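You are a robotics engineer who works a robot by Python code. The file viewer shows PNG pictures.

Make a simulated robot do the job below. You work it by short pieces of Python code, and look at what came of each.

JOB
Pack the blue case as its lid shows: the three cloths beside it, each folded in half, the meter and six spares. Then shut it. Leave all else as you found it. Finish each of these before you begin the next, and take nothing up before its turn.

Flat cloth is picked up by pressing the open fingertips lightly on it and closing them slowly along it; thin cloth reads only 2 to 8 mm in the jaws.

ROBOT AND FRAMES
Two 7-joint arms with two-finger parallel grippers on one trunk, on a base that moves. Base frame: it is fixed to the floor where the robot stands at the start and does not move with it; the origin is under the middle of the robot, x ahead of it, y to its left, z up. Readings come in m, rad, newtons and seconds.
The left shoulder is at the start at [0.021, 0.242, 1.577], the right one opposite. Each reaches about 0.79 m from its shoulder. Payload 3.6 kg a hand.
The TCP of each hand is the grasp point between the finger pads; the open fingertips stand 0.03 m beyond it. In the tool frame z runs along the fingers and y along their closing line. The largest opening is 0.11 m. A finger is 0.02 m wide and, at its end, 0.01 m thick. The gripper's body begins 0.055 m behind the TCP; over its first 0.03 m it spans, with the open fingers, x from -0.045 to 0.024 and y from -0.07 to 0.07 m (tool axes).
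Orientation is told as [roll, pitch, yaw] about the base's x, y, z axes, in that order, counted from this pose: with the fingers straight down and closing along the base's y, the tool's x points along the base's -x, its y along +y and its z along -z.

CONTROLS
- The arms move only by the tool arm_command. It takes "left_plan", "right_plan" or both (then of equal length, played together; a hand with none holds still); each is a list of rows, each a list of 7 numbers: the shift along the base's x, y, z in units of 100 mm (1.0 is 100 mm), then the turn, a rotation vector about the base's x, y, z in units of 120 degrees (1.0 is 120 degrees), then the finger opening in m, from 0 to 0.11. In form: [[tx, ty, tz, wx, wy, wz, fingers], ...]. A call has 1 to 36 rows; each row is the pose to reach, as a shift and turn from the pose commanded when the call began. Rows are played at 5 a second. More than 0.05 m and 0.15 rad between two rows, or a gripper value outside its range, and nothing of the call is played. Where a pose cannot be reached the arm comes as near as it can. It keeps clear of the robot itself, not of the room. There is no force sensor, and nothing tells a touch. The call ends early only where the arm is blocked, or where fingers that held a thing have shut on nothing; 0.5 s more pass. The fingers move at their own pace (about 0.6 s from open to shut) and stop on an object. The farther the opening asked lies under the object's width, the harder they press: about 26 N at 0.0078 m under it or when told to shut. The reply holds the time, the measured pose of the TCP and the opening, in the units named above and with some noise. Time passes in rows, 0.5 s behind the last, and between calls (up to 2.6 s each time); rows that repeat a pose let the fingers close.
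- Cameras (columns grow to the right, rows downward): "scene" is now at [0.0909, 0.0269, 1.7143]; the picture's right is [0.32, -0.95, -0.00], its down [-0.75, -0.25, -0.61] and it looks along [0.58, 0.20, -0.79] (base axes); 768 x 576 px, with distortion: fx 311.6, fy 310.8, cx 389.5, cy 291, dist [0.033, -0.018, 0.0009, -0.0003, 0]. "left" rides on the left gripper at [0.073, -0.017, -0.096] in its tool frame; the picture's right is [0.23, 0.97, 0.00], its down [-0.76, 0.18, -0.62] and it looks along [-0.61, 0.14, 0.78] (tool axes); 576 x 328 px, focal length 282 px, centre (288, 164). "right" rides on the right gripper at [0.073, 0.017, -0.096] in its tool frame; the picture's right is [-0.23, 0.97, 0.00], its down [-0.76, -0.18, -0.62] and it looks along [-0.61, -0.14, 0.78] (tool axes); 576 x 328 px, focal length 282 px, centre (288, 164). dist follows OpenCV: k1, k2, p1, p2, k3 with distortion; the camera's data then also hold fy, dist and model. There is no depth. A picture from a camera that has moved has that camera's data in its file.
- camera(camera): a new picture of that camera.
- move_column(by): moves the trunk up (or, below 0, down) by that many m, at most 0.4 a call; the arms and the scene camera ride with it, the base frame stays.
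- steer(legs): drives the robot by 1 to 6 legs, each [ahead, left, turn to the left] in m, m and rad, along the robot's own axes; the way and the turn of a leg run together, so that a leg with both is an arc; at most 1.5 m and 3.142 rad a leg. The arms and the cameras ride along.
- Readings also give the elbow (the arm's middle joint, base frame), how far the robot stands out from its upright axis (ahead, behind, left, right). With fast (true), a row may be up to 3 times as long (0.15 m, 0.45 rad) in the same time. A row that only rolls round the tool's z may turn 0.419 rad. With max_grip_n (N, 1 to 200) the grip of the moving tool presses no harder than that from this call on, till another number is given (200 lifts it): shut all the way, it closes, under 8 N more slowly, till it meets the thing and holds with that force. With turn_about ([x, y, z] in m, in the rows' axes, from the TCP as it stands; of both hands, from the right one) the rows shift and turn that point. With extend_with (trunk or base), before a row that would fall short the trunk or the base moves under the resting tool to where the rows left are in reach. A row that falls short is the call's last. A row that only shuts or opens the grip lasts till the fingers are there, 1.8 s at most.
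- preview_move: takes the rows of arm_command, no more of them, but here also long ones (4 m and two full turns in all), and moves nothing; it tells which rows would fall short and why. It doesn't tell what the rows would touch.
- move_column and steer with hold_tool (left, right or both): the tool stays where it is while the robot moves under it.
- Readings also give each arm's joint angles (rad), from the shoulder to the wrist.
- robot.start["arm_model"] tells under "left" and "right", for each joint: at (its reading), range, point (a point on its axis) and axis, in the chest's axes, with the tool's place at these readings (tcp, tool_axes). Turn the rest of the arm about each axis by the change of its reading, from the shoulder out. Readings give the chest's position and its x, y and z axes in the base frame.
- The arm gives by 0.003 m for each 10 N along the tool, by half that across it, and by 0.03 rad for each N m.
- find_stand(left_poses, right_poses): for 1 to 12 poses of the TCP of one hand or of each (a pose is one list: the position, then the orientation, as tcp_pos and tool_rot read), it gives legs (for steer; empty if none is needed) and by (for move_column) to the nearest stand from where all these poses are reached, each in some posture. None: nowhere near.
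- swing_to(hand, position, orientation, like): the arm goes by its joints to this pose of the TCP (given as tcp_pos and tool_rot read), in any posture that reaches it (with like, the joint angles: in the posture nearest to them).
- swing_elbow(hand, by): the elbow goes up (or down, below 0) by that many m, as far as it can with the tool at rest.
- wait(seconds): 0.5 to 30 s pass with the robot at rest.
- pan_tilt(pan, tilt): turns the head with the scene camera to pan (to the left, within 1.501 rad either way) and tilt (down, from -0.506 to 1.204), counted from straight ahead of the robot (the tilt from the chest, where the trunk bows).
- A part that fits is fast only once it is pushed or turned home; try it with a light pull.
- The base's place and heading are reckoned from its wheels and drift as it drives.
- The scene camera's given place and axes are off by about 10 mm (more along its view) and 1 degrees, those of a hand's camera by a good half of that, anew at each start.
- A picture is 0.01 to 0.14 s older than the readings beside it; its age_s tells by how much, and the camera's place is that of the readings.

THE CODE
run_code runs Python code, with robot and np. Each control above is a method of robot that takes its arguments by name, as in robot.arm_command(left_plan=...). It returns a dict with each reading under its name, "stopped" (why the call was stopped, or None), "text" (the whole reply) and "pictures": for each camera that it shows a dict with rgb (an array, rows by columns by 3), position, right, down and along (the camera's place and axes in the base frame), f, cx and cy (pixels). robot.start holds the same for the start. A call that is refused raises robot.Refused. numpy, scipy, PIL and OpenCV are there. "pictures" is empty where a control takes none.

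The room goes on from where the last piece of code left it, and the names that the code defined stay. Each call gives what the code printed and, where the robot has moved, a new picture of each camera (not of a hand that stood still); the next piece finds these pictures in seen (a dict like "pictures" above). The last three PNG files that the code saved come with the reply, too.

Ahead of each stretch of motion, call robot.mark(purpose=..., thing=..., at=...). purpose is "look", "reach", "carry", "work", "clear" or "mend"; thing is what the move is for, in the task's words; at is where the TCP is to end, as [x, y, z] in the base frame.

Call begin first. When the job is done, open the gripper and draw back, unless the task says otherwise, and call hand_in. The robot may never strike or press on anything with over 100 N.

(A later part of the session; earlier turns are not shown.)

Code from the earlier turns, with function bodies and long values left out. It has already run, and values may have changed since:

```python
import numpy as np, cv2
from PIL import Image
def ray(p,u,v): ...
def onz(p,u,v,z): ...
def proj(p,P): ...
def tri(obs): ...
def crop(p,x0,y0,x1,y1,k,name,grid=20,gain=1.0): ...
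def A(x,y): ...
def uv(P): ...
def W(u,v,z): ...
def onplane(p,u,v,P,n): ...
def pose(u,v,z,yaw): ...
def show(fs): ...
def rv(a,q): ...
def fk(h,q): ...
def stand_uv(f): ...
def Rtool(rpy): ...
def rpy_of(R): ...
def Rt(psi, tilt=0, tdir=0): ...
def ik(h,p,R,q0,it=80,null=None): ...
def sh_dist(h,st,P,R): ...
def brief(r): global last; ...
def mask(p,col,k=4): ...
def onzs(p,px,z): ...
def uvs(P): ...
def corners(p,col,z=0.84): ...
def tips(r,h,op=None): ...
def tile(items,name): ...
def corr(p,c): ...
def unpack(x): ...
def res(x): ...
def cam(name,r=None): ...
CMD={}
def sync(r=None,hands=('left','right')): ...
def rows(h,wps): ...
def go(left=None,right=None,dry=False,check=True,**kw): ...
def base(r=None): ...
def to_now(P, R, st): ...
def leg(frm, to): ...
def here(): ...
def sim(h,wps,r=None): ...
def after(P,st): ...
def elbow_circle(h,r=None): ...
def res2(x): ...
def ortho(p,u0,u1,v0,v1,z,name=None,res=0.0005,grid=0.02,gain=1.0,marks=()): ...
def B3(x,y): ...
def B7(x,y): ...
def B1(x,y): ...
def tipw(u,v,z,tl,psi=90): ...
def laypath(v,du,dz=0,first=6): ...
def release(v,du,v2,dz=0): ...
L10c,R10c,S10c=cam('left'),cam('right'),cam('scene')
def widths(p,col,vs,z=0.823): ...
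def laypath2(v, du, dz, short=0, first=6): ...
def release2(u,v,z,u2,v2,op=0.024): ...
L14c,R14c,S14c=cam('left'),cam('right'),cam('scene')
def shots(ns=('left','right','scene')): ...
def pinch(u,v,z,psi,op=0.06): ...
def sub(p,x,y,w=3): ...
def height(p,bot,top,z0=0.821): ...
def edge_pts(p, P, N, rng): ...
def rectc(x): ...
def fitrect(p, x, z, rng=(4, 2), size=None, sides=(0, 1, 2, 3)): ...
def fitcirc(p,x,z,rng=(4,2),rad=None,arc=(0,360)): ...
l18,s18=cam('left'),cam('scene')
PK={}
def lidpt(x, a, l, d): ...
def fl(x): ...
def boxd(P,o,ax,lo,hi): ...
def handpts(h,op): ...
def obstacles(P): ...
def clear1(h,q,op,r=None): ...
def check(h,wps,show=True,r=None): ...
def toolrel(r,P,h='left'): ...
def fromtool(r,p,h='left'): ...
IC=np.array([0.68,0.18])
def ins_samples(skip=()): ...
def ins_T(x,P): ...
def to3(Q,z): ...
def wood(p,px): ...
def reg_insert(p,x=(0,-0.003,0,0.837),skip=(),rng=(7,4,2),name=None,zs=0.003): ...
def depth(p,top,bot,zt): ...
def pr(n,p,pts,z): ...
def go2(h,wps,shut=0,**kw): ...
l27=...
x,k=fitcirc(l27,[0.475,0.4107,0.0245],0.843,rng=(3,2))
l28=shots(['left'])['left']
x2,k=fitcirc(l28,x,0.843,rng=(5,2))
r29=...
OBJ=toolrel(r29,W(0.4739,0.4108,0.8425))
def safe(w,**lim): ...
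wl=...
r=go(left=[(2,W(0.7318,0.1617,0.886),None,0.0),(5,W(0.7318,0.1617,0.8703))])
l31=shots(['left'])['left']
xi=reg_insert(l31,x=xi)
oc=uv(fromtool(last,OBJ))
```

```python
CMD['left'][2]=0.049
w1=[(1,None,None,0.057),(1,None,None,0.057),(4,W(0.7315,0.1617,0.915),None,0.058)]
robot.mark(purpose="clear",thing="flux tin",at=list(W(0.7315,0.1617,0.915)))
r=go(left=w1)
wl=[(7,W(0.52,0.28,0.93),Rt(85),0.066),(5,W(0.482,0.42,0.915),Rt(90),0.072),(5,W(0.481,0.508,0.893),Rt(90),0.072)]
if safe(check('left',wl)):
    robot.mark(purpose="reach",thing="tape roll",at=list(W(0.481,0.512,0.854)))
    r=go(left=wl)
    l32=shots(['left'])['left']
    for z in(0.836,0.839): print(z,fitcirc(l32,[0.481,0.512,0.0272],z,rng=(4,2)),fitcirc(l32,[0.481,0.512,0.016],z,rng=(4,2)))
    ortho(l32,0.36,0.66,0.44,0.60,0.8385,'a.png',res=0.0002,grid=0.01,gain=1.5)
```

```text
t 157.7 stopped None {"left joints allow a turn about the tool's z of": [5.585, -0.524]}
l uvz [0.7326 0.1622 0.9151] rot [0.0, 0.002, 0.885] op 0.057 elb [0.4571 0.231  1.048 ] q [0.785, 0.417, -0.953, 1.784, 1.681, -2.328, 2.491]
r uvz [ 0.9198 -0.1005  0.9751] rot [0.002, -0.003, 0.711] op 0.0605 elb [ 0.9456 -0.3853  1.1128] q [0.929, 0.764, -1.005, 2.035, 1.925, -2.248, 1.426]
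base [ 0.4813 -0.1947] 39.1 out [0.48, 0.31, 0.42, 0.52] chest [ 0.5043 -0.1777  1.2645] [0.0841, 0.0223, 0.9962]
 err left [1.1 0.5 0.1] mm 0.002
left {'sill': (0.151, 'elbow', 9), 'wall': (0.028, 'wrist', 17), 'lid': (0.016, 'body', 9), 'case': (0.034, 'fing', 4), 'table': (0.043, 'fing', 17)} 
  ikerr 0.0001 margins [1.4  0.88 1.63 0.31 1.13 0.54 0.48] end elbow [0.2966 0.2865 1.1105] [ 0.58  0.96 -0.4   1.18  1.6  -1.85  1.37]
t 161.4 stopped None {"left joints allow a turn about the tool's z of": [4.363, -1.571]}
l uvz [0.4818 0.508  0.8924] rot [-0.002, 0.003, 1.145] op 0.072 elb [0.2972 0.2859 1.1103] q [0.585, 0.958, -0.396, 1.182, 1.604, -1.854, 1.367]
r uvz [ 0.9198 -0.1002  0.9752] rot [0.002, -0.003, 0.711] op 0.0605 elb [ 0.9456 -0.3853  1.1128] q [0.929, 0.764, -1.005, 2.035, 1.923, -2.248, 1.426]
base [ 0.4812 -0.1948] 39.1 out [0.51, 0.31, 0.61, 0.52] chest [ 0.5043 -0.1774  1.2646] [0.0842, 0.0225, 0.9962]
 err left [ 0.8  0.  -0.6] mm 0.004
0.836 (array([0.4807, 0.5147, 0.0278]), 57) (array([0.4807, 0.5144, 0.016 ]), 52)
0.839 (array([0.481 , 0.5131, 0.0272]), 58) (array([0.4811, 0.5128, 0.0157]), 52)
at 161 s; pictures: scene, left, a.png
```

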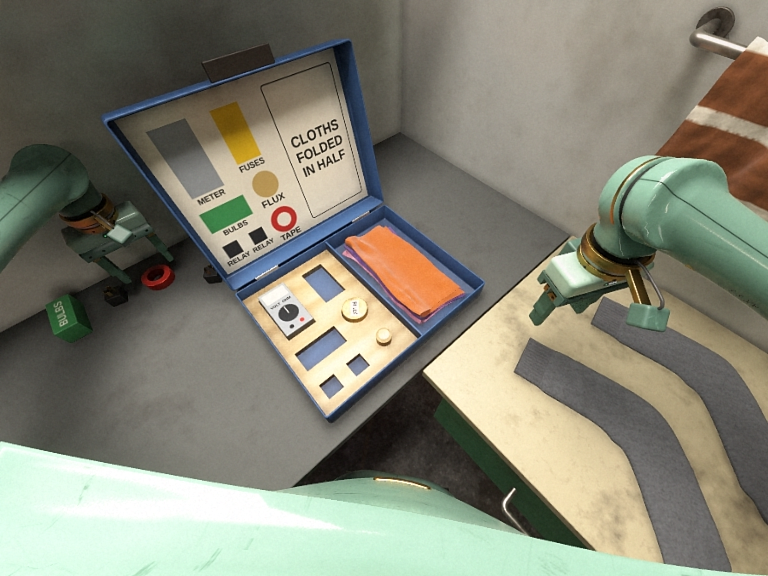

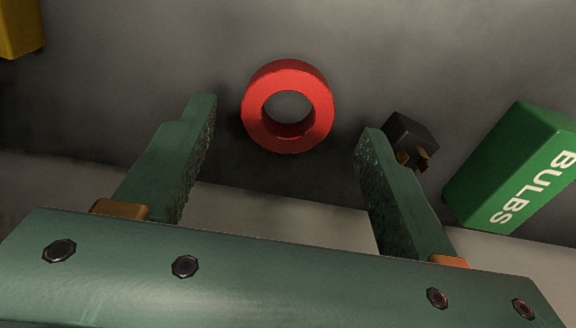

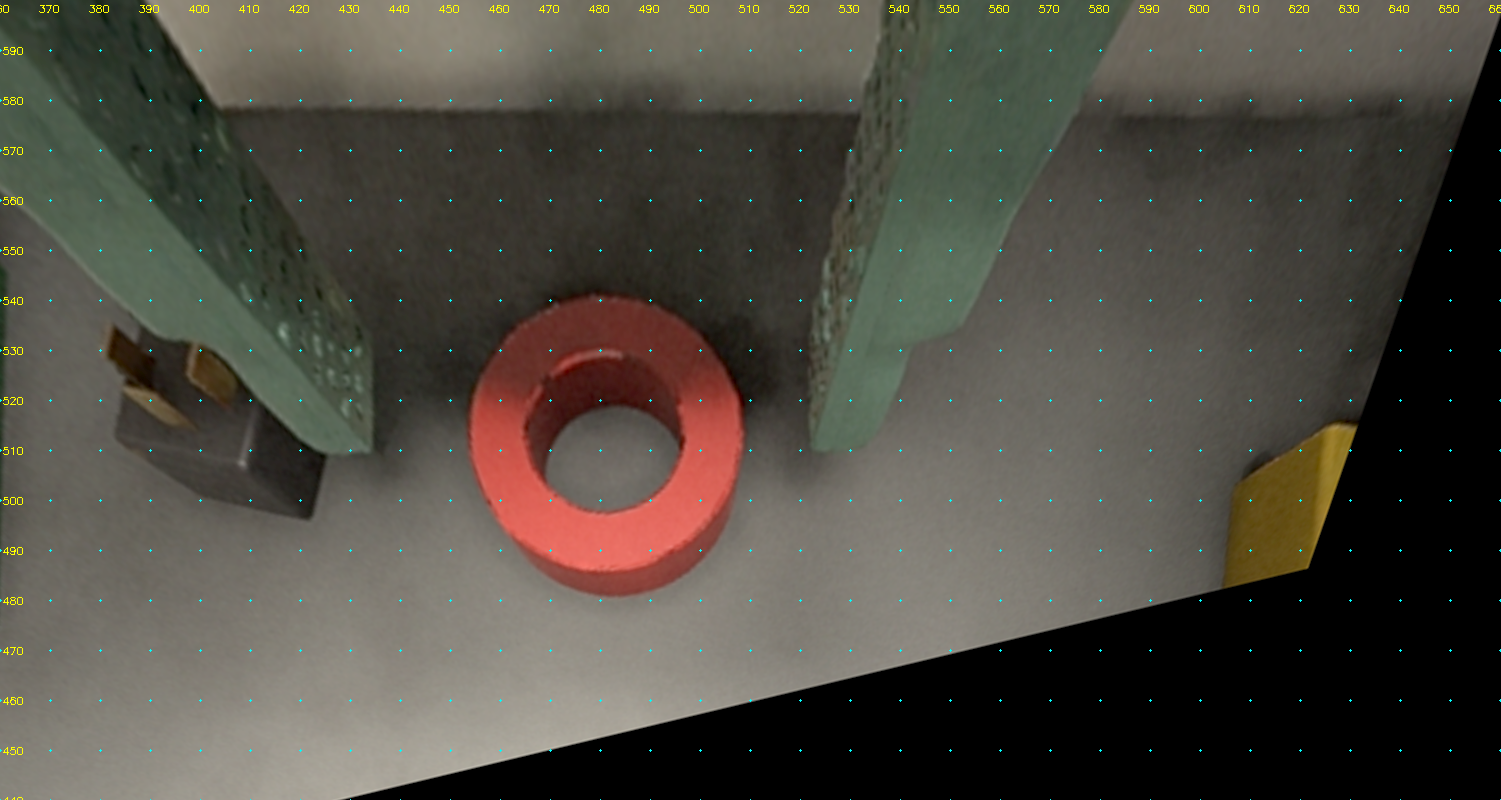

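```python
x,k=fitcirc(l32,[0.481,0.5137,0.0274],0.838,rng=(3,2))
r=go(left=[(5,W(x[0]-0.0005,x[1],0.855),Rt(90),0.069)])
l33=shots(['left'])['left'];x2,k=fitcirc(l33,x,0.838,rng=(5,2));print(x,x2,k)
if abs(uv(r['left_tcp_pos'])[2]-0.855)<0.0015 and k>30 and np.linalg.norm(x2[:2]-x[:2])<0.003:
    r=go(left=[(1,None,None,0.0),(1,None,None,0.0)],max_grip_n=10)
    l34=shots(['left'])['left'];r34=last
    for z in(0.836,0.838,0.84): print(z,fitcirc(l34,x2,z,rng=(5,2)),fitcirc(l34,[x2[0],x2[1],0.0158],z,rng=(5,2)))
# peg, in the right-hand views of the cloth trips, registered to the insert model
for nm,p,x0 in(('R10',R10c,(-0.012,0.009,0.9,0.837)),('R14',R14c,(-0.005,0.009,0.9,0.837))):
    xx=reg_insert(p,x=x0,rng=(9,5,2))
    pg=ins_T(xx,[0.7345,0.083]);print(nm,pg)
    globals()['x'+nm]=xx
Image.fromarray(np.hstack([ortho(p,0.69,0.78,0.04,0.13,z,res=0.0002,grid=0.01) for p,z in((R10c,xR10[3]),(R14c,xR14[3]),(s18,0.836))])).save('a.png')
```

```text
t 162.7 stopped None {"left joints allow a turn about the tool's z of": [4.189, -1.745]}
l uvz [0.481  0.5142 0.8552] rot [-0.002, 0.002, 1.145] op 0.0691 elb [0.3139 0.2824 1.097 ] q [0.602, 0.887, -0.408, 1.037, 1.503, -1.744, 1.241]
r uvz [ 0.9196 -0.1003  0.9753] rot [0.002, -0.003, 0.711] op 0.0605 elb [ 0.9457 -0.3854  1.1141] q [0.929, 0.764, -1.005, 2.035, 1.925, -2.248, 1.426]
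base [ 0.4813 -0.1947] 39.1 out [0.51, 0.31, 0.61, 0.51] chest [ 0.504  -0.1775  1.2646] [0.084, 0.0225, 0.9962]
 err left [0.6 0.6 0.2] mm 0.003
[0.4809 0.5136 0.0274] [0.481  0.513  0.0273] 56
t 163.8 stopped None {"left joints allow a turn about the tool's z of": [4.189, -1.745]}
l uvz [0.4807 0.514  0.8551] rot [-0.002, 0.003, 1.145] op 0.055 elb [0.3139 0.2824 1.097 ] q [0.602, 0.887, -0.408, 1.037, 1.504, -1.745, 1.241]
r uvz [ 0.9196 -0.1003  0.9753] rot [0.002, -0.003, 0.711] op 0.0605 elb [ 0.9456 -0.3853  1.1129] q [0.929, 0.764, -1.005, 2.035, 1.925, -2.248, 1.426]
base [ 0.4813 -0.1947] 39.1 out [0.51, 0.31, 0.61, 0.51] chest [ 0.504  -0.1776  1.2646] [0.084, 0.0225, 0.9962]
 err left [0.3 0.4 0.1] mm 0.004
0.836 (array([0.4806, 0.5142, 0.0279]), 53) (array([0.4804, 0.5145, 0.0165]), 47)
0.838 (array([0.4809, 0.5129, 0.0274]), 52) (array([0.4807, 0.5132, 0.0162]), 48)
0.84 (array([0.4812, 0.5115, 0.0269]), 53) (array([0.481 , 0.5119, 0.0159]), 47)
insert [-0.0121  0.0095  1.3966  0.8385] inliers 195 of 195 {'bulbs0': 26, 'bulbs1': 14, 'bulbs2': 28, 'bulbs3': 5, 'flux': 22, 'fuses0': 6, 'fuses3': 2, 'meter0': 20, 'meter1': 9, 'meter3': 10, 'relayA1': 9, 'relayA2': 4, 'relayB0': 10, 'relayB1': 10, 'relayB2': 10, 'relayB3': 10}
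R10 [0.7247 0.0939]
insert [-0.0063  0.0065  1.1316  0.8386] inliers 176 of 176 {'bulbs0': 26, 'bulbs1': 14, 'bulbs2': 28, 'bulbs3': 5, 'flux': 16, 'meter0': 20, 'meter1': 11, 'meter3': 11, 'relayA1': 7, 'relayA2': 3, 'relayB0': 6, 'relayB1': 10, 'relayB2': 10, 'relayB3': 9}
R14 [0.7301 0.0906]
at 164 s; pictures: scene, left, a.png
```

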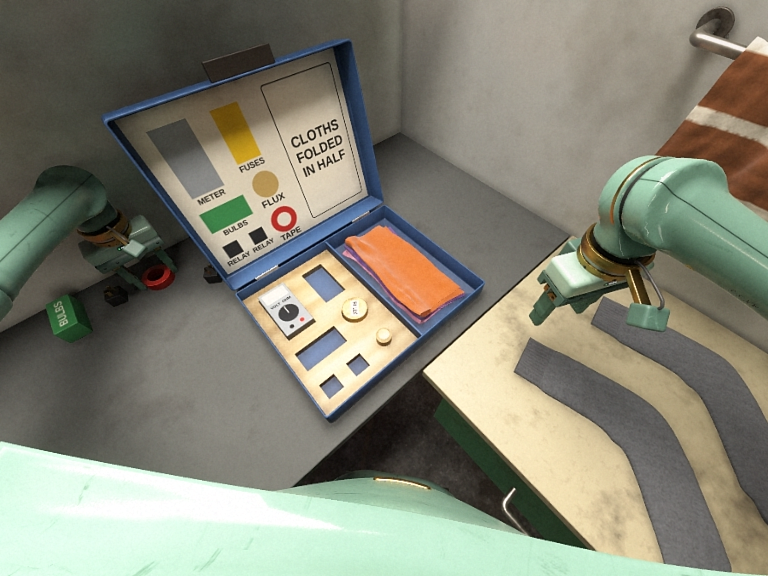

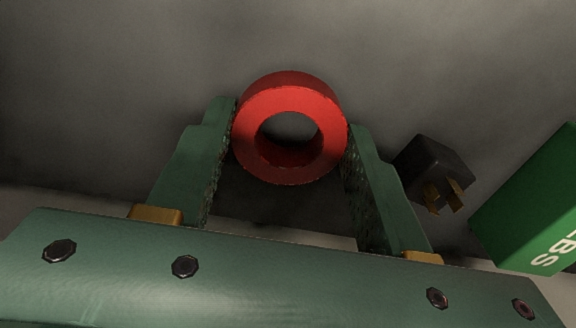

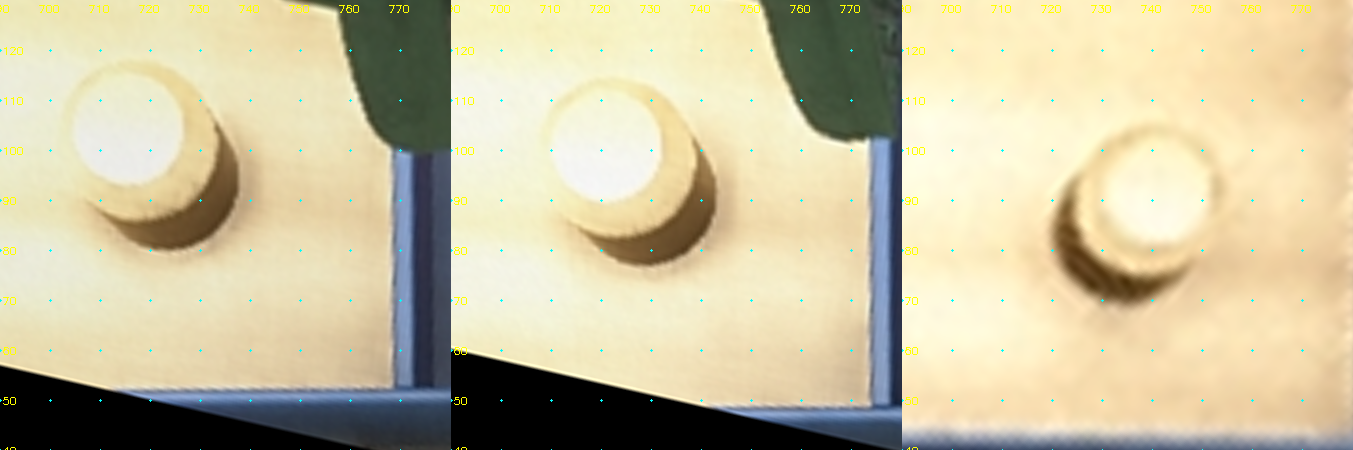

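```python
brief(last)
pg,k=fitcirc(R10c,[0.7233,0.0945,0.0145],xR10[3],rng=(3,2),arc=(-130,10));print(pg,k)
c,s_=np.cos(np.radians(xR10[2])),np.sin(np.radians(xR10[2]))
PEG=(pg[:2]-IC-xR10[:2])@np.array([[c,-s_],[s_,c]])+IC;print('peg model',PEG,ins_T(xR10,PEG))
OBJ=toolrel(r34,W(0.4808,0.5131,0.838))
wl=[(4,W(0.481,0.50,0.905),Rt(90),0.0),(4,W(0.485,0.385,0.925),Rt(89)),(4,W(0.54,0.26,0.93),Rt(82)),(7,W(0.715,0.095,0.925),Rt(62)),(4,W(PEG[0],PEG[1]-0.0052,0.901),Rt(60))]
if safe(check('left',wl)):
    robot.mark(purpose="carry",thing="tape roll",at=list(W(PEG[0],PEG[1]-0.005,0.873)))
    r=go(left=wl)
    if r:
        l35=shots(['left'])['left'];xi=reg_insert(l35,x=(0,-0.0052,0.3,0.8375),name='a.png')
        oc=uv(fromtool(last,OBJ));print(oc,fitcirc(l35,[oc[0],oc[1],0.0274],oc[2],rng=(4,2)),'peg',ins_T(xi,PEG))
```

```text
t 163.8 stopped None {"left joints allow a turn about the tool's z of": [4.189, -1.745]}
l uvz [0.4807 0.514  0.8551] rot [-0.002, 0.003, 1.145] op 0.055 elb [0.3139 0.2824 1.097 ] q [0.602, 0.887, -0.408, 1.037, 1.504, -1.745, 1.241]
r uvz [ 0.9196 -0.1003  0.9753] rot [0.002, -0.003, 0.711] op 0.0605 elb [ 0.9456 -0.3853  1.1129] q [0.929, 0.764, -1.005, 2.035, 1.925, -2.248, 1.426]
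base [ 0.4813 -0.1947] 39.1 out [0.51, 0.31, 0.61, 0.51] chest [ 0.504  -0.1776  1.2646] [0.084, 0.0225, 0.9962]
[0.7234 0.0943 0.0143] 61
peg model [0.7332 0.0835] [0.7234 0.0943]
left {'sill': (0.151, 'elbow', 8), 'wall': (0.024, 'wrist', 1), 'lid': (0.013, 'body', 9), 'case': (0.028, 'fing', 23), 'table': (0.014, 'fing', 1)} 
  ikerr 0.0001 margins [1.4  0.69 1.5  0.28 1.08 0.42 0.42] end elbow [0.4758 0.1933 1.0248] [ 0.72  0.28 -1.05  1.85  1.63 -2.4   2.45]
t 168.9 stopped None {"left joints allow a turn about the tool's z of": [5.411, -0.524]}
l uvz [0.7336 0.0784 0.9015] rot [-0.002, 0.004, 0.623] op 0.055 elb [0.4793 0.2058 1.036 ] q [0.778, 0.314, -1.119, 1.847, 1.637, -2.321, 2.443]
r uvz [ 0.9198 -0.1005  0.9753] rot [0.002, -0.003, 0.711] op 0.0605 elb [ 0.9456 -0.3853  1.1129] q [0.93, 0.764, -1.005, 2.035, 1.927, -2.25, 1.428]
base [ 0.4813 -0.1947] 39.1 out [0.46, 0.31, 0.38, 0.52] chest [ 0.5043 -0.1776  1.2641] [0.0844, 0.0224, 0.9962]
 err left [0.4 0.1 0.5] mm 0.005
insert [-0.0008 -0.0057  0.1751  0.8364] inliers 174 of 188 {'bulbs0': 28, 'bulbs1': 8, 'bulbs2': 26, 'bulbs3': 14, 'flux': 5, 'fuses0': 4, 'fuses1': 2, 'meter0': 20, 'meter1': 1, 'meter3': 3, 'relayA1': 6, 'relayA2': 10, 'relayA3': 7, 'relayB0': 10, 'relayB1': 10, 'relayB2': 10, 'relayB3': 10}
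[0.7333 0.0776 0.8844] (array([0.7336, 0.0778, 0.0269]), 44) peg [0.7327 0.078 ]
at 169 s; pictures: scene, left, a.png
```

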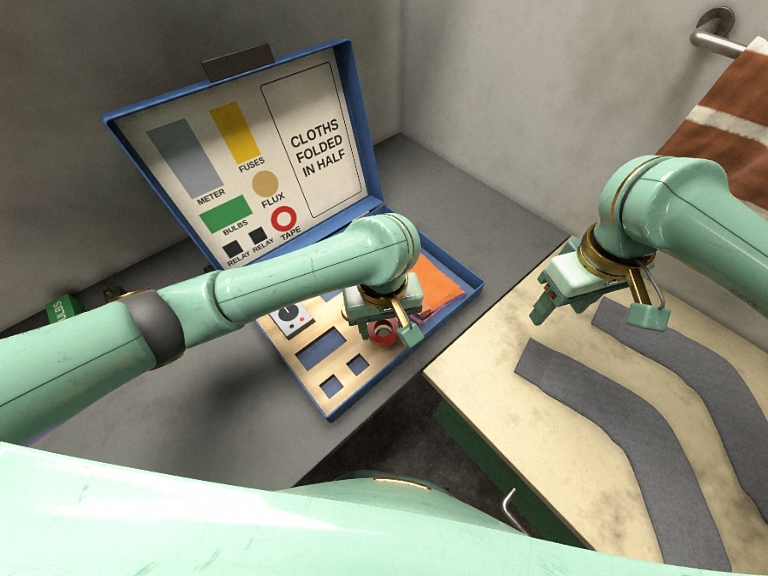

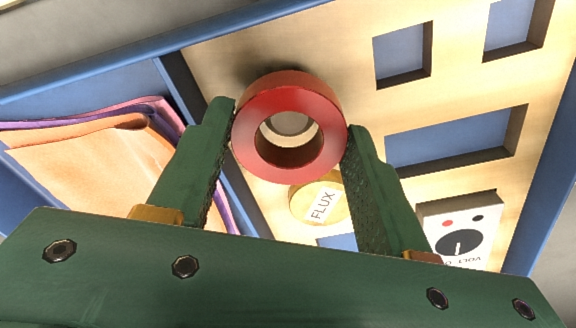

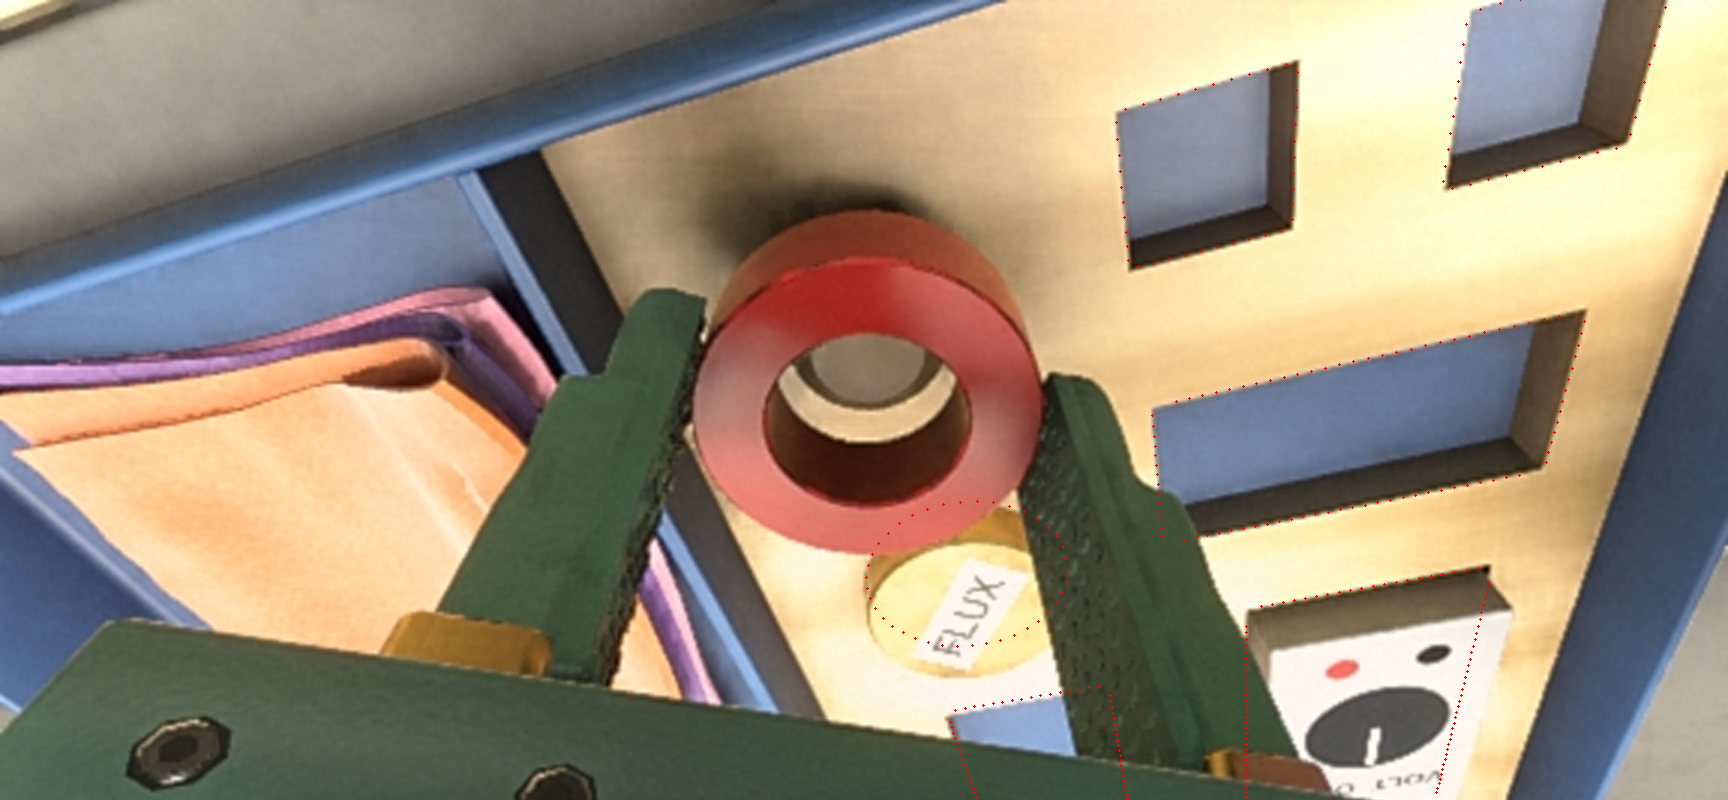

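```python
r=go(left=[(2,W(0.7324,0.0785,0.896),None,0.0),(6,W(0.7324,0.0785,0.8715))])
l36=shots(['left'])['left'];xi=reg_insert(l36,x=xi)
oc=uv(fromtool(last,OBJ));print(oc,fitcirc(l36,[oc[0],oc[1],0.0274],oc[2],rng=(4,2)),'peg',ins_T(xi,PEG))
print(fitrect(l32,[0.403,0.520,0.027,0.027,-12],0.845,rng=(4,2),sides=(0,)))
pr('relay1 bottom',l34,[(414,132),(393,163),(450,152)],0.820)
crop(l34,370,100,576,290,6,'a.png',grid=10,gain=2)
```

```text
t 170.8 stopped None {"left joints allow a turn about the tool's z of": [5.236, -0.698]}
l uvz [0.7338 0.0782 0.8766] rot [-0.007, 0.002, 0.625] op 0.055 elb [0.4718 0.1959 1.0249] q [0.721, 0.304, -1.107, 1.798, 1.515, -2.238, 2.339]
r uvz [ 0.9195 -0.1008  0.9752] rot [0.002, -0.005, 0.711] op 0.0605 elb [ 0.9456 -0.3853  1.1129] q [0.929, 0.764, -1.005, 2.035, 1.925, -2.25, 1.428]
base [ 0.4813 -0.1947] 39.1 out [0.46, 0.31, 0.38, 0.52] chest [ 0.504  -0.1782  1.2643] [0.0839, 0.0221, 0.9962]
 err left [ 1.4 -0.3  5.1] mm 0.008
insert [-0.0016 -0.0055  0.4411  0.8368] inliers 151 of 175 {'bulbs0': 28, 'bulbs1': 2, 'bulbs2': 27, 'flux': 10, 'meter0': 20, 'meter3': 1, 'relayA0': 5, 'relayA1': 10, 'relayA2': 8, 'relayB0': 10, 'relayB1': 10, 'relayB2': 10, 'relayB3': 10}
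[0.7336 0.0773 0.8595] (array([0.7341, 0.0779, 0.0268]), 58) peg [0.7323 0.0784]
(array([  0.4032,   0.5207,   0.027 ,   0.027 , -12.5976]), [(0, 20)])
relay1 bottom [[0.415, 0.5033], [0.4162, 0.5251], [0.389, 0.5105]]
at 171 s; pictures: scene, left, a.png
```

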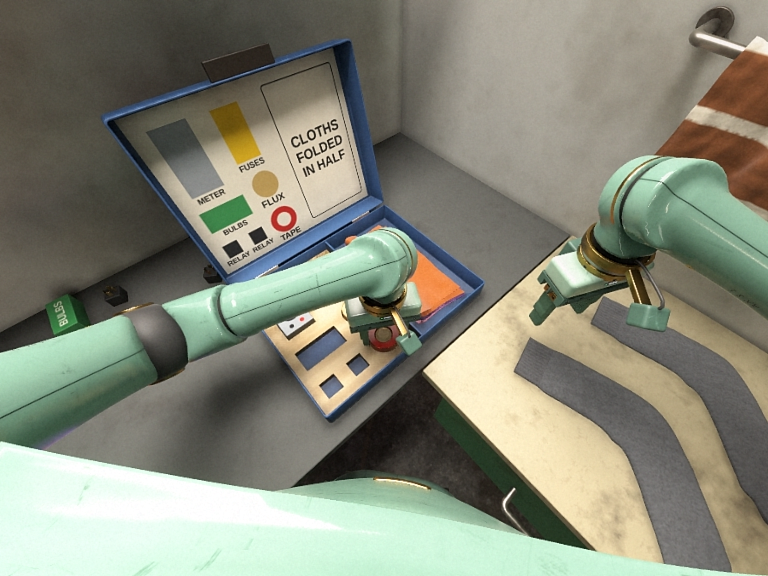

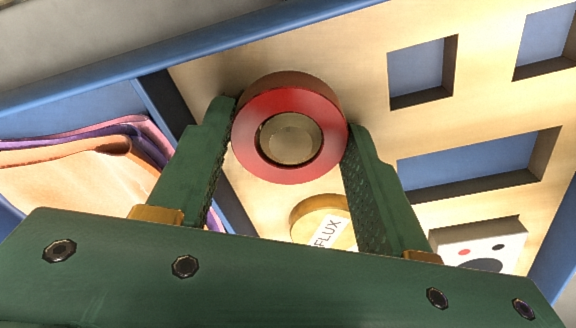

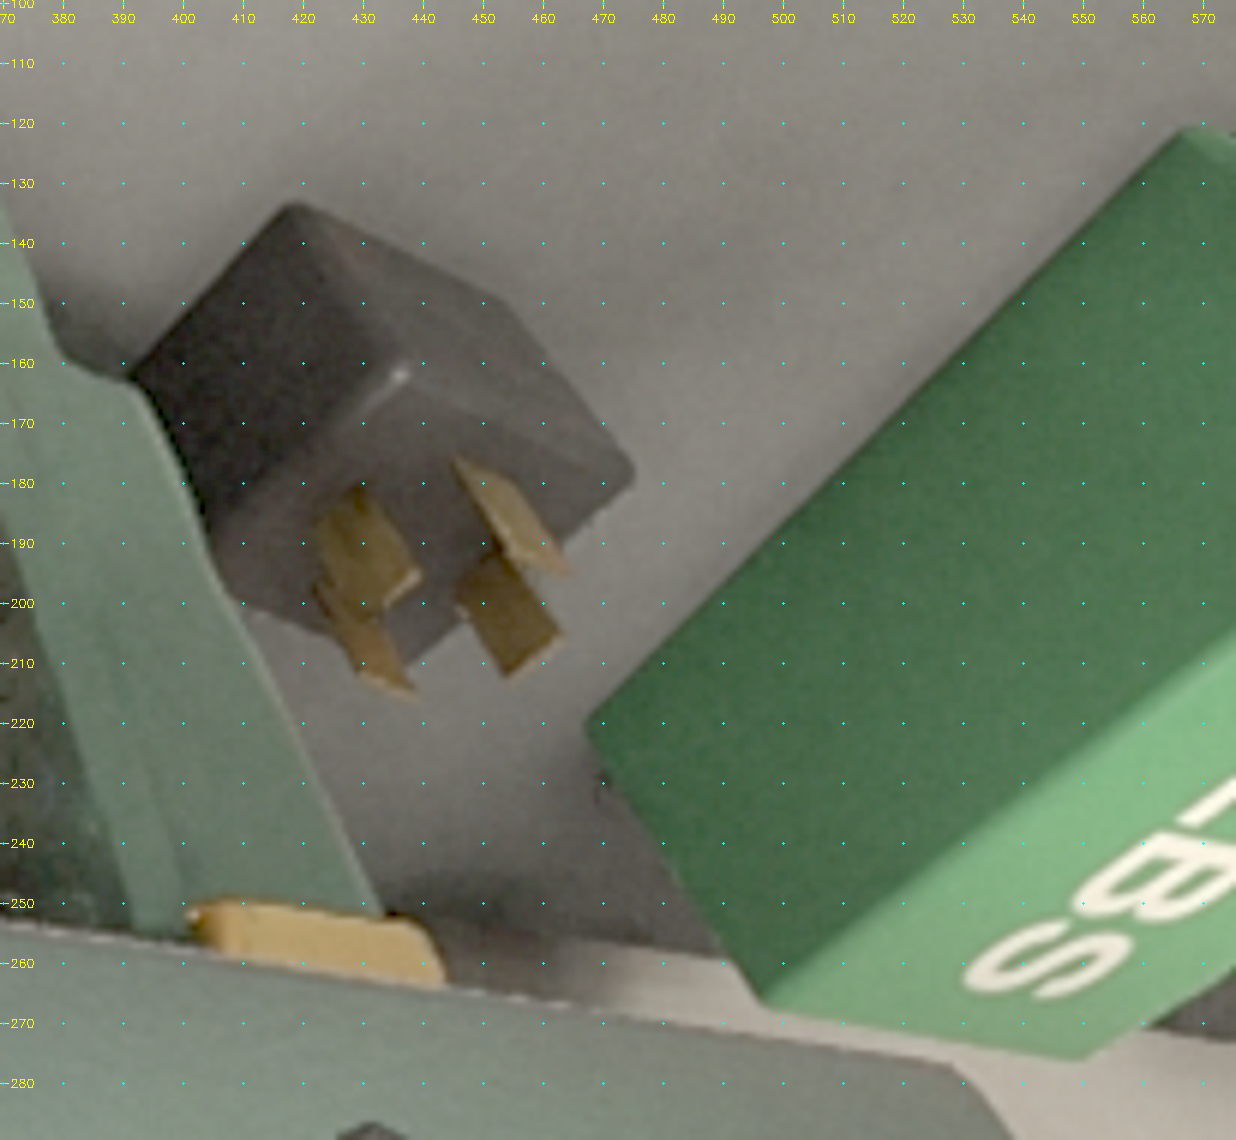

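```python
crop(l36,210,50,370,200,7,'b.png',grid=0,gain=1.4)
robot.mark(purpose="clear",thing="tape roll",at=list(W(0.7324,0.0785,0.918)))
CMD['left'][2]=0.055
r=go2('left',[(1,W(0.7326,0.0785,0.8755),None,0.055),(1,None,None,0.062),(1,None,None,0.062),(4,W(0.7324,0.0785,0.918),None,0.063)],shut=1)
l37=shots(['left'])['left'];xi=reg_insert(l37,x=xi,rng=(5,3,2))
for z in(0.854,0.857,0.86): print(z,fitcirc(l37,[0.733,0.078,0.0272],z,rng=(5,2)),ins_T(xi,PEG))
crop(l37,210,30,370,180,7,'a.png',grid=0,gain=1.4)
```

```text
t 172.8 stopped None {"left joints allow a turn about the tool's z of": [5.585, -0.524]}
l uvz [0.7335 0.0784 0.9185] rot [0.001, 0.0, 0.625] op 0.0621 elb [0.4855 0.2142 1.0462] q [0.827, 0.321, -1.133, 1.878, 1.717, -2.367, 2.515]
r uvz [ 0.9198 -0.1005  0.9752] rot [0.002, -0.003, 0.711] op 0.0605 elb [ 0.9456 -0.3853  1.1129] q [0.93, 0.764, -1.005, 2.035, 1.927, -2.25, 1.428]
base [ 0.4812 -0.1948] 39.1 out [0.46, 0.31, 0.38, 0.52] chest [ 0.5044 -0.1777  1.2641] [0.0845, 0.0224, 0.9962]
 err [ 1.1 -0.1  0.5]
insert [-0.0009 -0.0058  0.1301  0.8365] inliers 178 of 183 {'bulbs0': 28, 'bulbs1': 5, 'bulbs2': 25, 'bulbs3': 14, 'flux': 14, 'fuses1': 10, 'meter0': 20, 'relayA1': 6, 'relayA2': 10, 'relayA3': 6, 'relayB0': 10, 'relayB1': 10, 'relayB2': 10, 'relayB3': 10}
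0.854 (array([0.7349, 0.0806, 0.028 ]), 54) [0.7325 0.0778]
0.857 (array([0.7345, 0.0792, 0.0275]), 54) [0.7325 0.0778]
0.86 (array([0.7341, 0.0778, 0.027 ]), 55) [0.7325 0.0778]
at 173 s; pictures: scene, left, b.png, a.png
```

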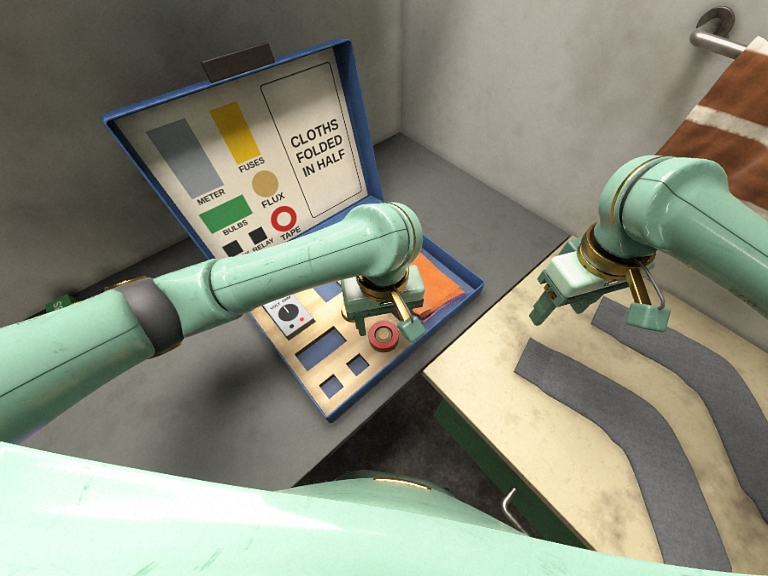

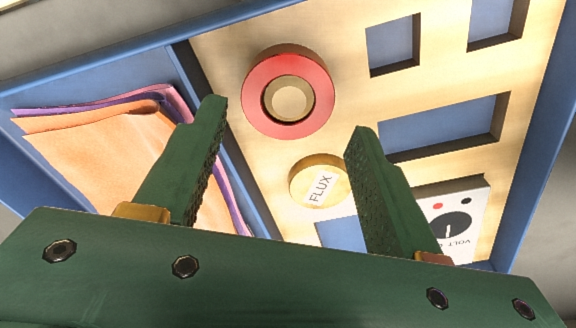

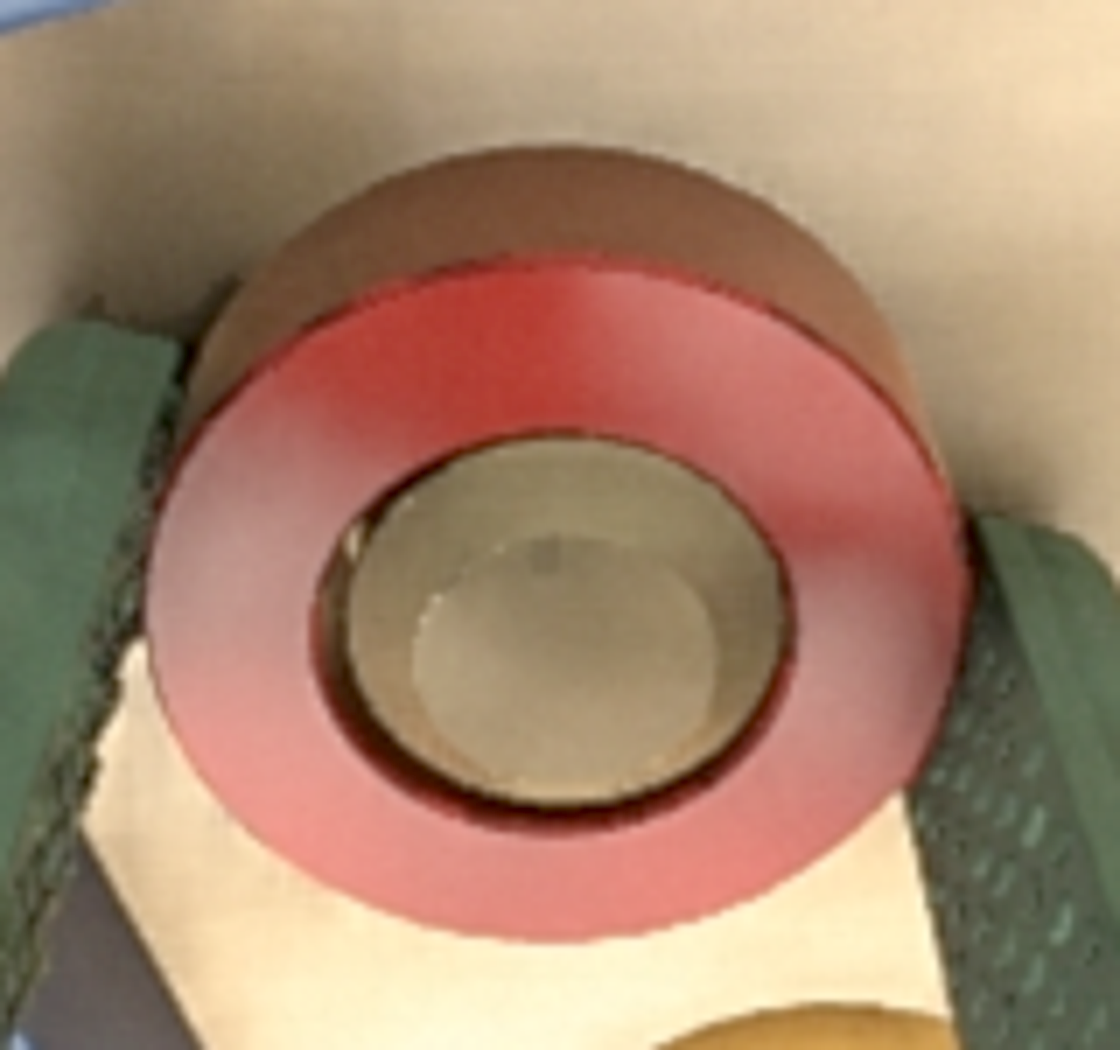

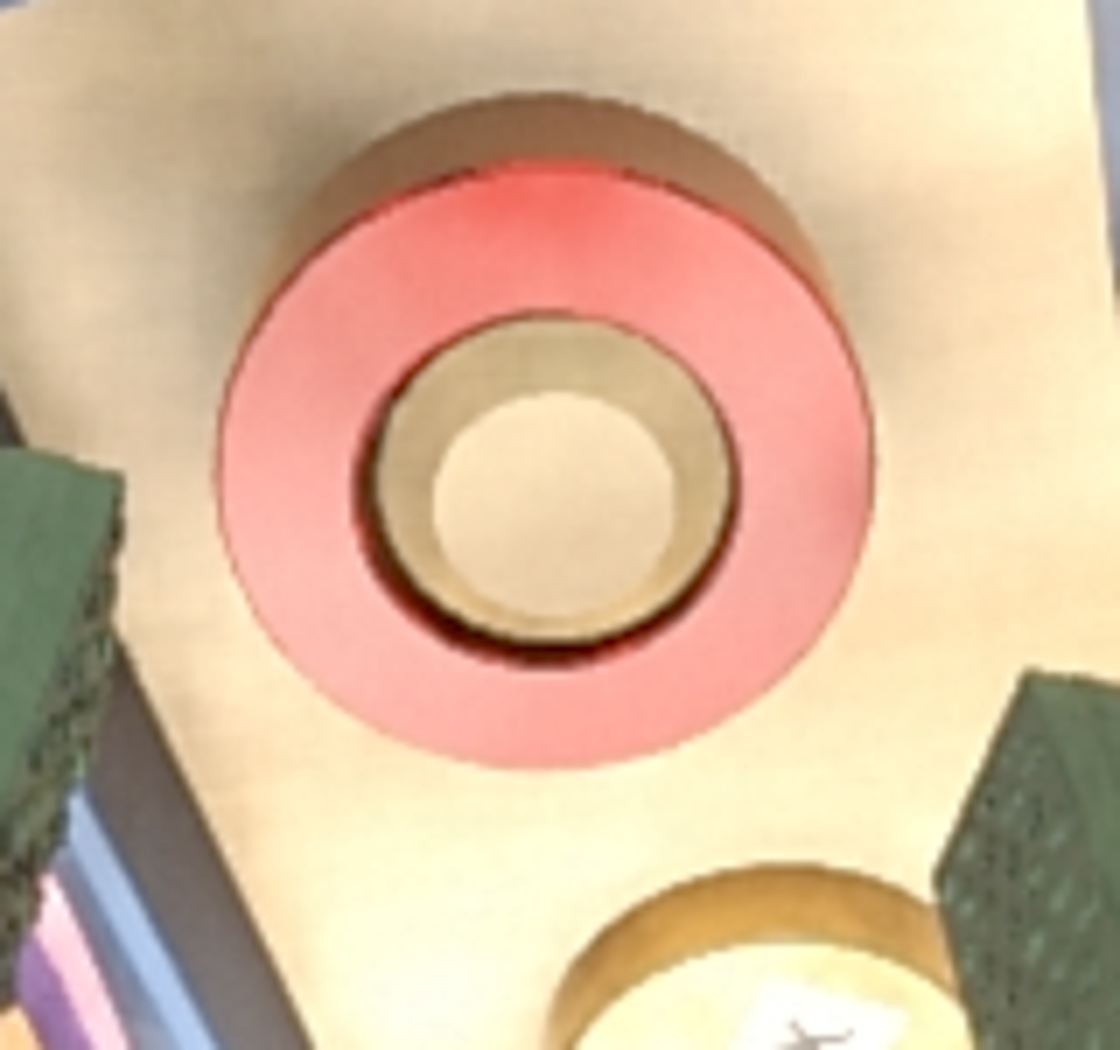

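```python
s37=shots(['scene'])['scene']
xs=reg_insert(s37,x=(0,0,0,0.836),rng=(2,1.5),zs=0.0002)
def to_model(x,q):
    c,s_=np.cos(np.radians(x[2])),np.sin(np.radians(x[2]));return (np.array(q[:2])-IC-x[:2])@np.array([[c,-s_],[s_,c]])+IC
for h in(0.018,0.02,0.022,0.024):
    a,ka=fitcirc(l37,[0.7345,0.079,0.0272],xi[3]+h,rng=(5,2));b,kb=fitcirc(s37,[0.7352,0.085,0.0272],xs[3]+h,rng=(2,1.5))
    print(h,to_model(xi,a),round(a[2],4),ka,to_model(xs,b),round(b[2],4),kb)
print('side height now',height(l37,(288,43),(288.5,52.5),xi[3])[1]-xi[3])
crop(s37,355,305,415,365,16,'a.png',grid=0)
crop(l32,230,45,350,165,8,'b.png',grid=10,gain=1.4)
```

```text
insert [-0.0003 -0.0004  0.0359  0.837 ] inliers 275 of 277 {'bulbs0': 28, 'bulbs1': 14, 'bulbs2': 28, 'bulbs3': 14, 'flux': 12, 'fuses0': 13, 'fuses1': 1, 'fuses3': 16, 'meter0': 20, 'meter1': 15, 'meter3': 34, 'relayA0': 10, 'relayA1': 10, 'relayA2': 10, 'relayA3': 10, 'relayB0': 10, 'relayB1': 10, 'relayB2': 10, 'relayB3': 10}
0.018 [0.7355 0.0861] 0.0279 53 [0.7352 0.0854] 0.0275 43
0.02 [0.7352 0.0851] 0.0276 54 [0.7346 0.0847] 0.0273 47
0.022 [0.7349 0.0842] 0.0272 51 [0.734  0.0839] 0.0272 45
0.024 [0.7346 0.0832] 0.0268 54 [0.7333 0.0832] 0.0271 45
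side height now 0.01747214598944158
at 173 s; pictures: a.png, b.png
```

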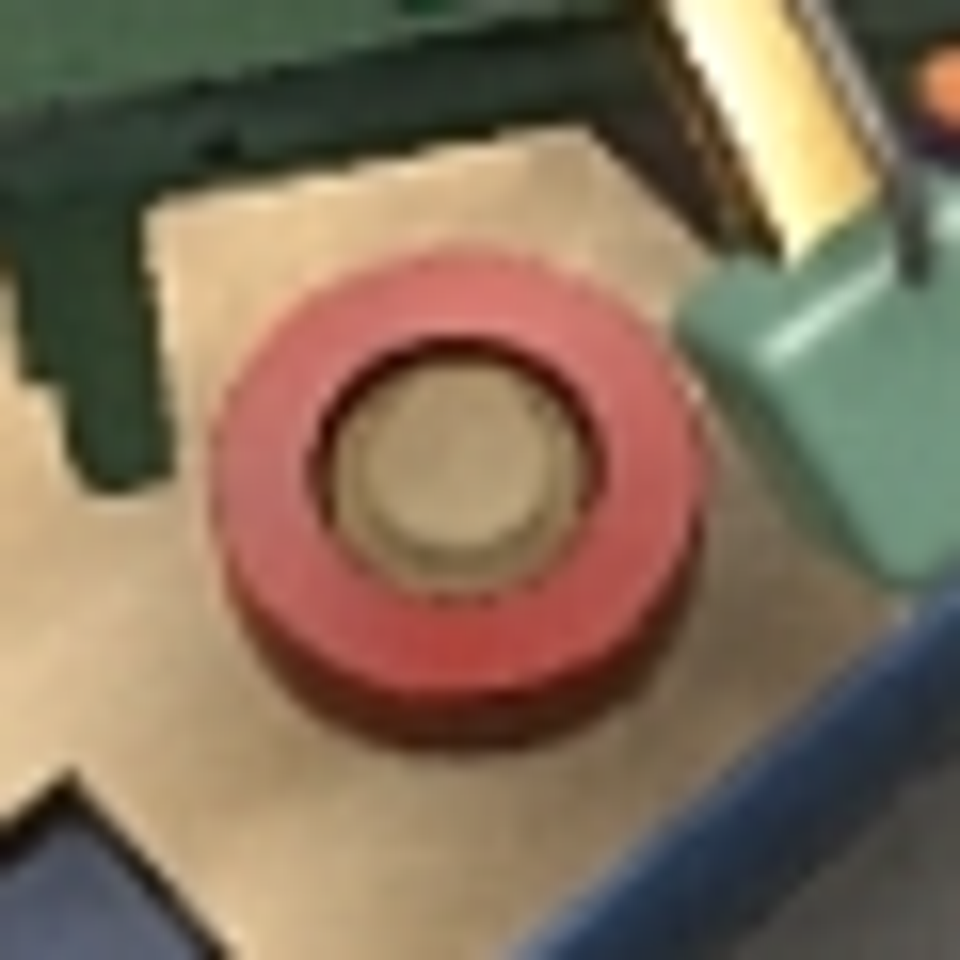

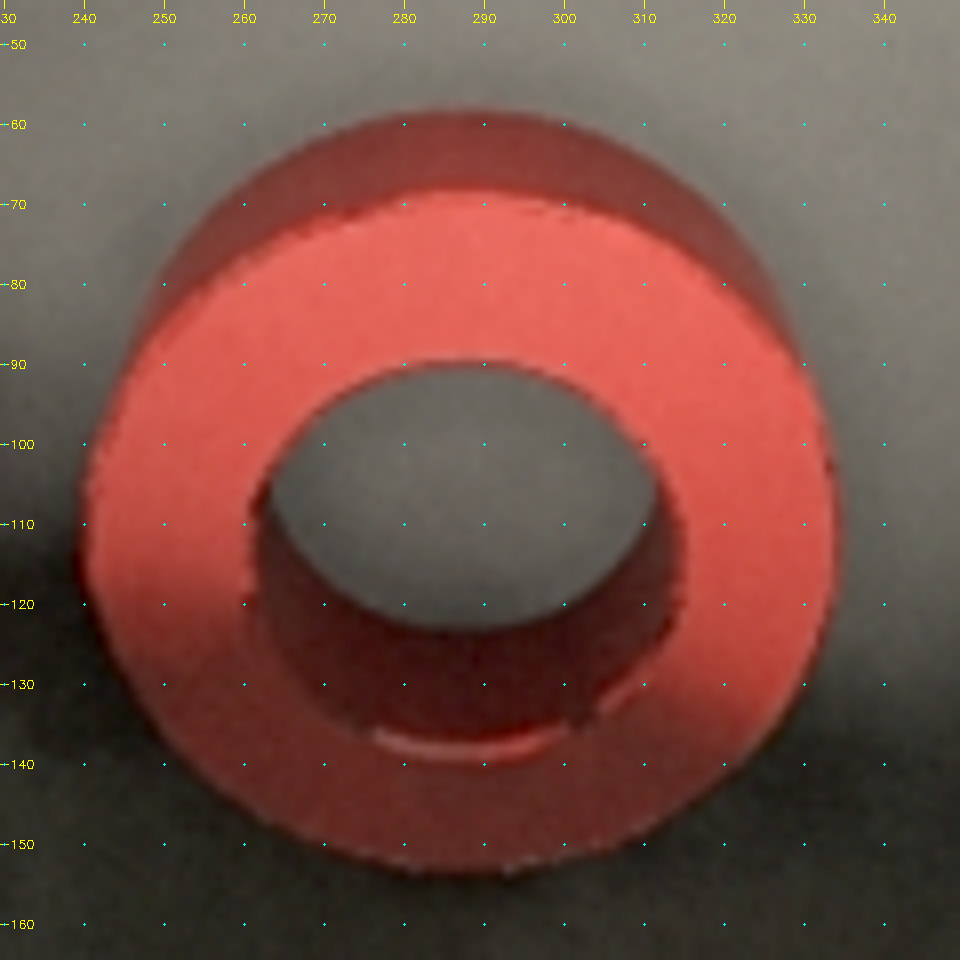

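```python
wl=[(8,W(0.52,0.25,0.93),Rt(70),0.055),(5,W(0.425,0.42,0.92),Rt(76),0.05),(5,W(0.403,0.516,0.900),Rt(77.4),0.048)]
if safe(check('left',wl)):
    robot.mark(purpose="reach",thing="relay",at=list(W(0.403,0.52,0.864)))
    r=go(left=wl)
    if r:
        l38=shots(['left'])['left']
        ortho(l38,0.28,0.45,0.46,0.59,0.845,'a.png',res=0.00015,grid=0.01,gain=1.9)
```

```text
left {'sill': (0.089, 'elbow', 12), 'wall': (0.018, 'body', 18), 'lid': (0.051, 'body', 11), 'case': (0.035, 'fing', 5), 'table': (0.05, 'fing', 18)} 
  ikerr 0.0001 margins [1.29 0.78 1.45 0.22 1.06 0.5  0.48] end elbow [0.2391 0.2851 1.1501] [ 0.43  1.18 -0.43  1.22  1.75 -1.67  1.  ]
t 176.9 stopped None {"left joints allow a turn about the tool's z of": [4.014, -1.92]}
l uvz [0.4036 0.5162 0.9004] rot [-0.003, 0.0, 0.925] op 0.047 elb [0.2389 0.2861 1.152 ] q [0.433, 1.189, -0.443, 1.223, 1.758, -1.66, 0.995]
r uvz [ 0.9196 -0.1003  0.9753] rot [0.002, -0.003, 0.711] op 0.0605 elb [ 0.9458 -0.3854  1.1139] q [0.927, 0.764, -1.005, 2.033, 1.923, -2.248, 1.424]
base [ 0.4813 -0.1947] 39.1 out [0.46, 0.31, 0.66, 0.51] chest [ 0.5038 -0.1776  1.2651] [0.0837, 0.0224, 0.9962]
 err left [0.6 0.2 0.4] mm 0.003
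at 177 s; pictures: scene, left, a.png
```

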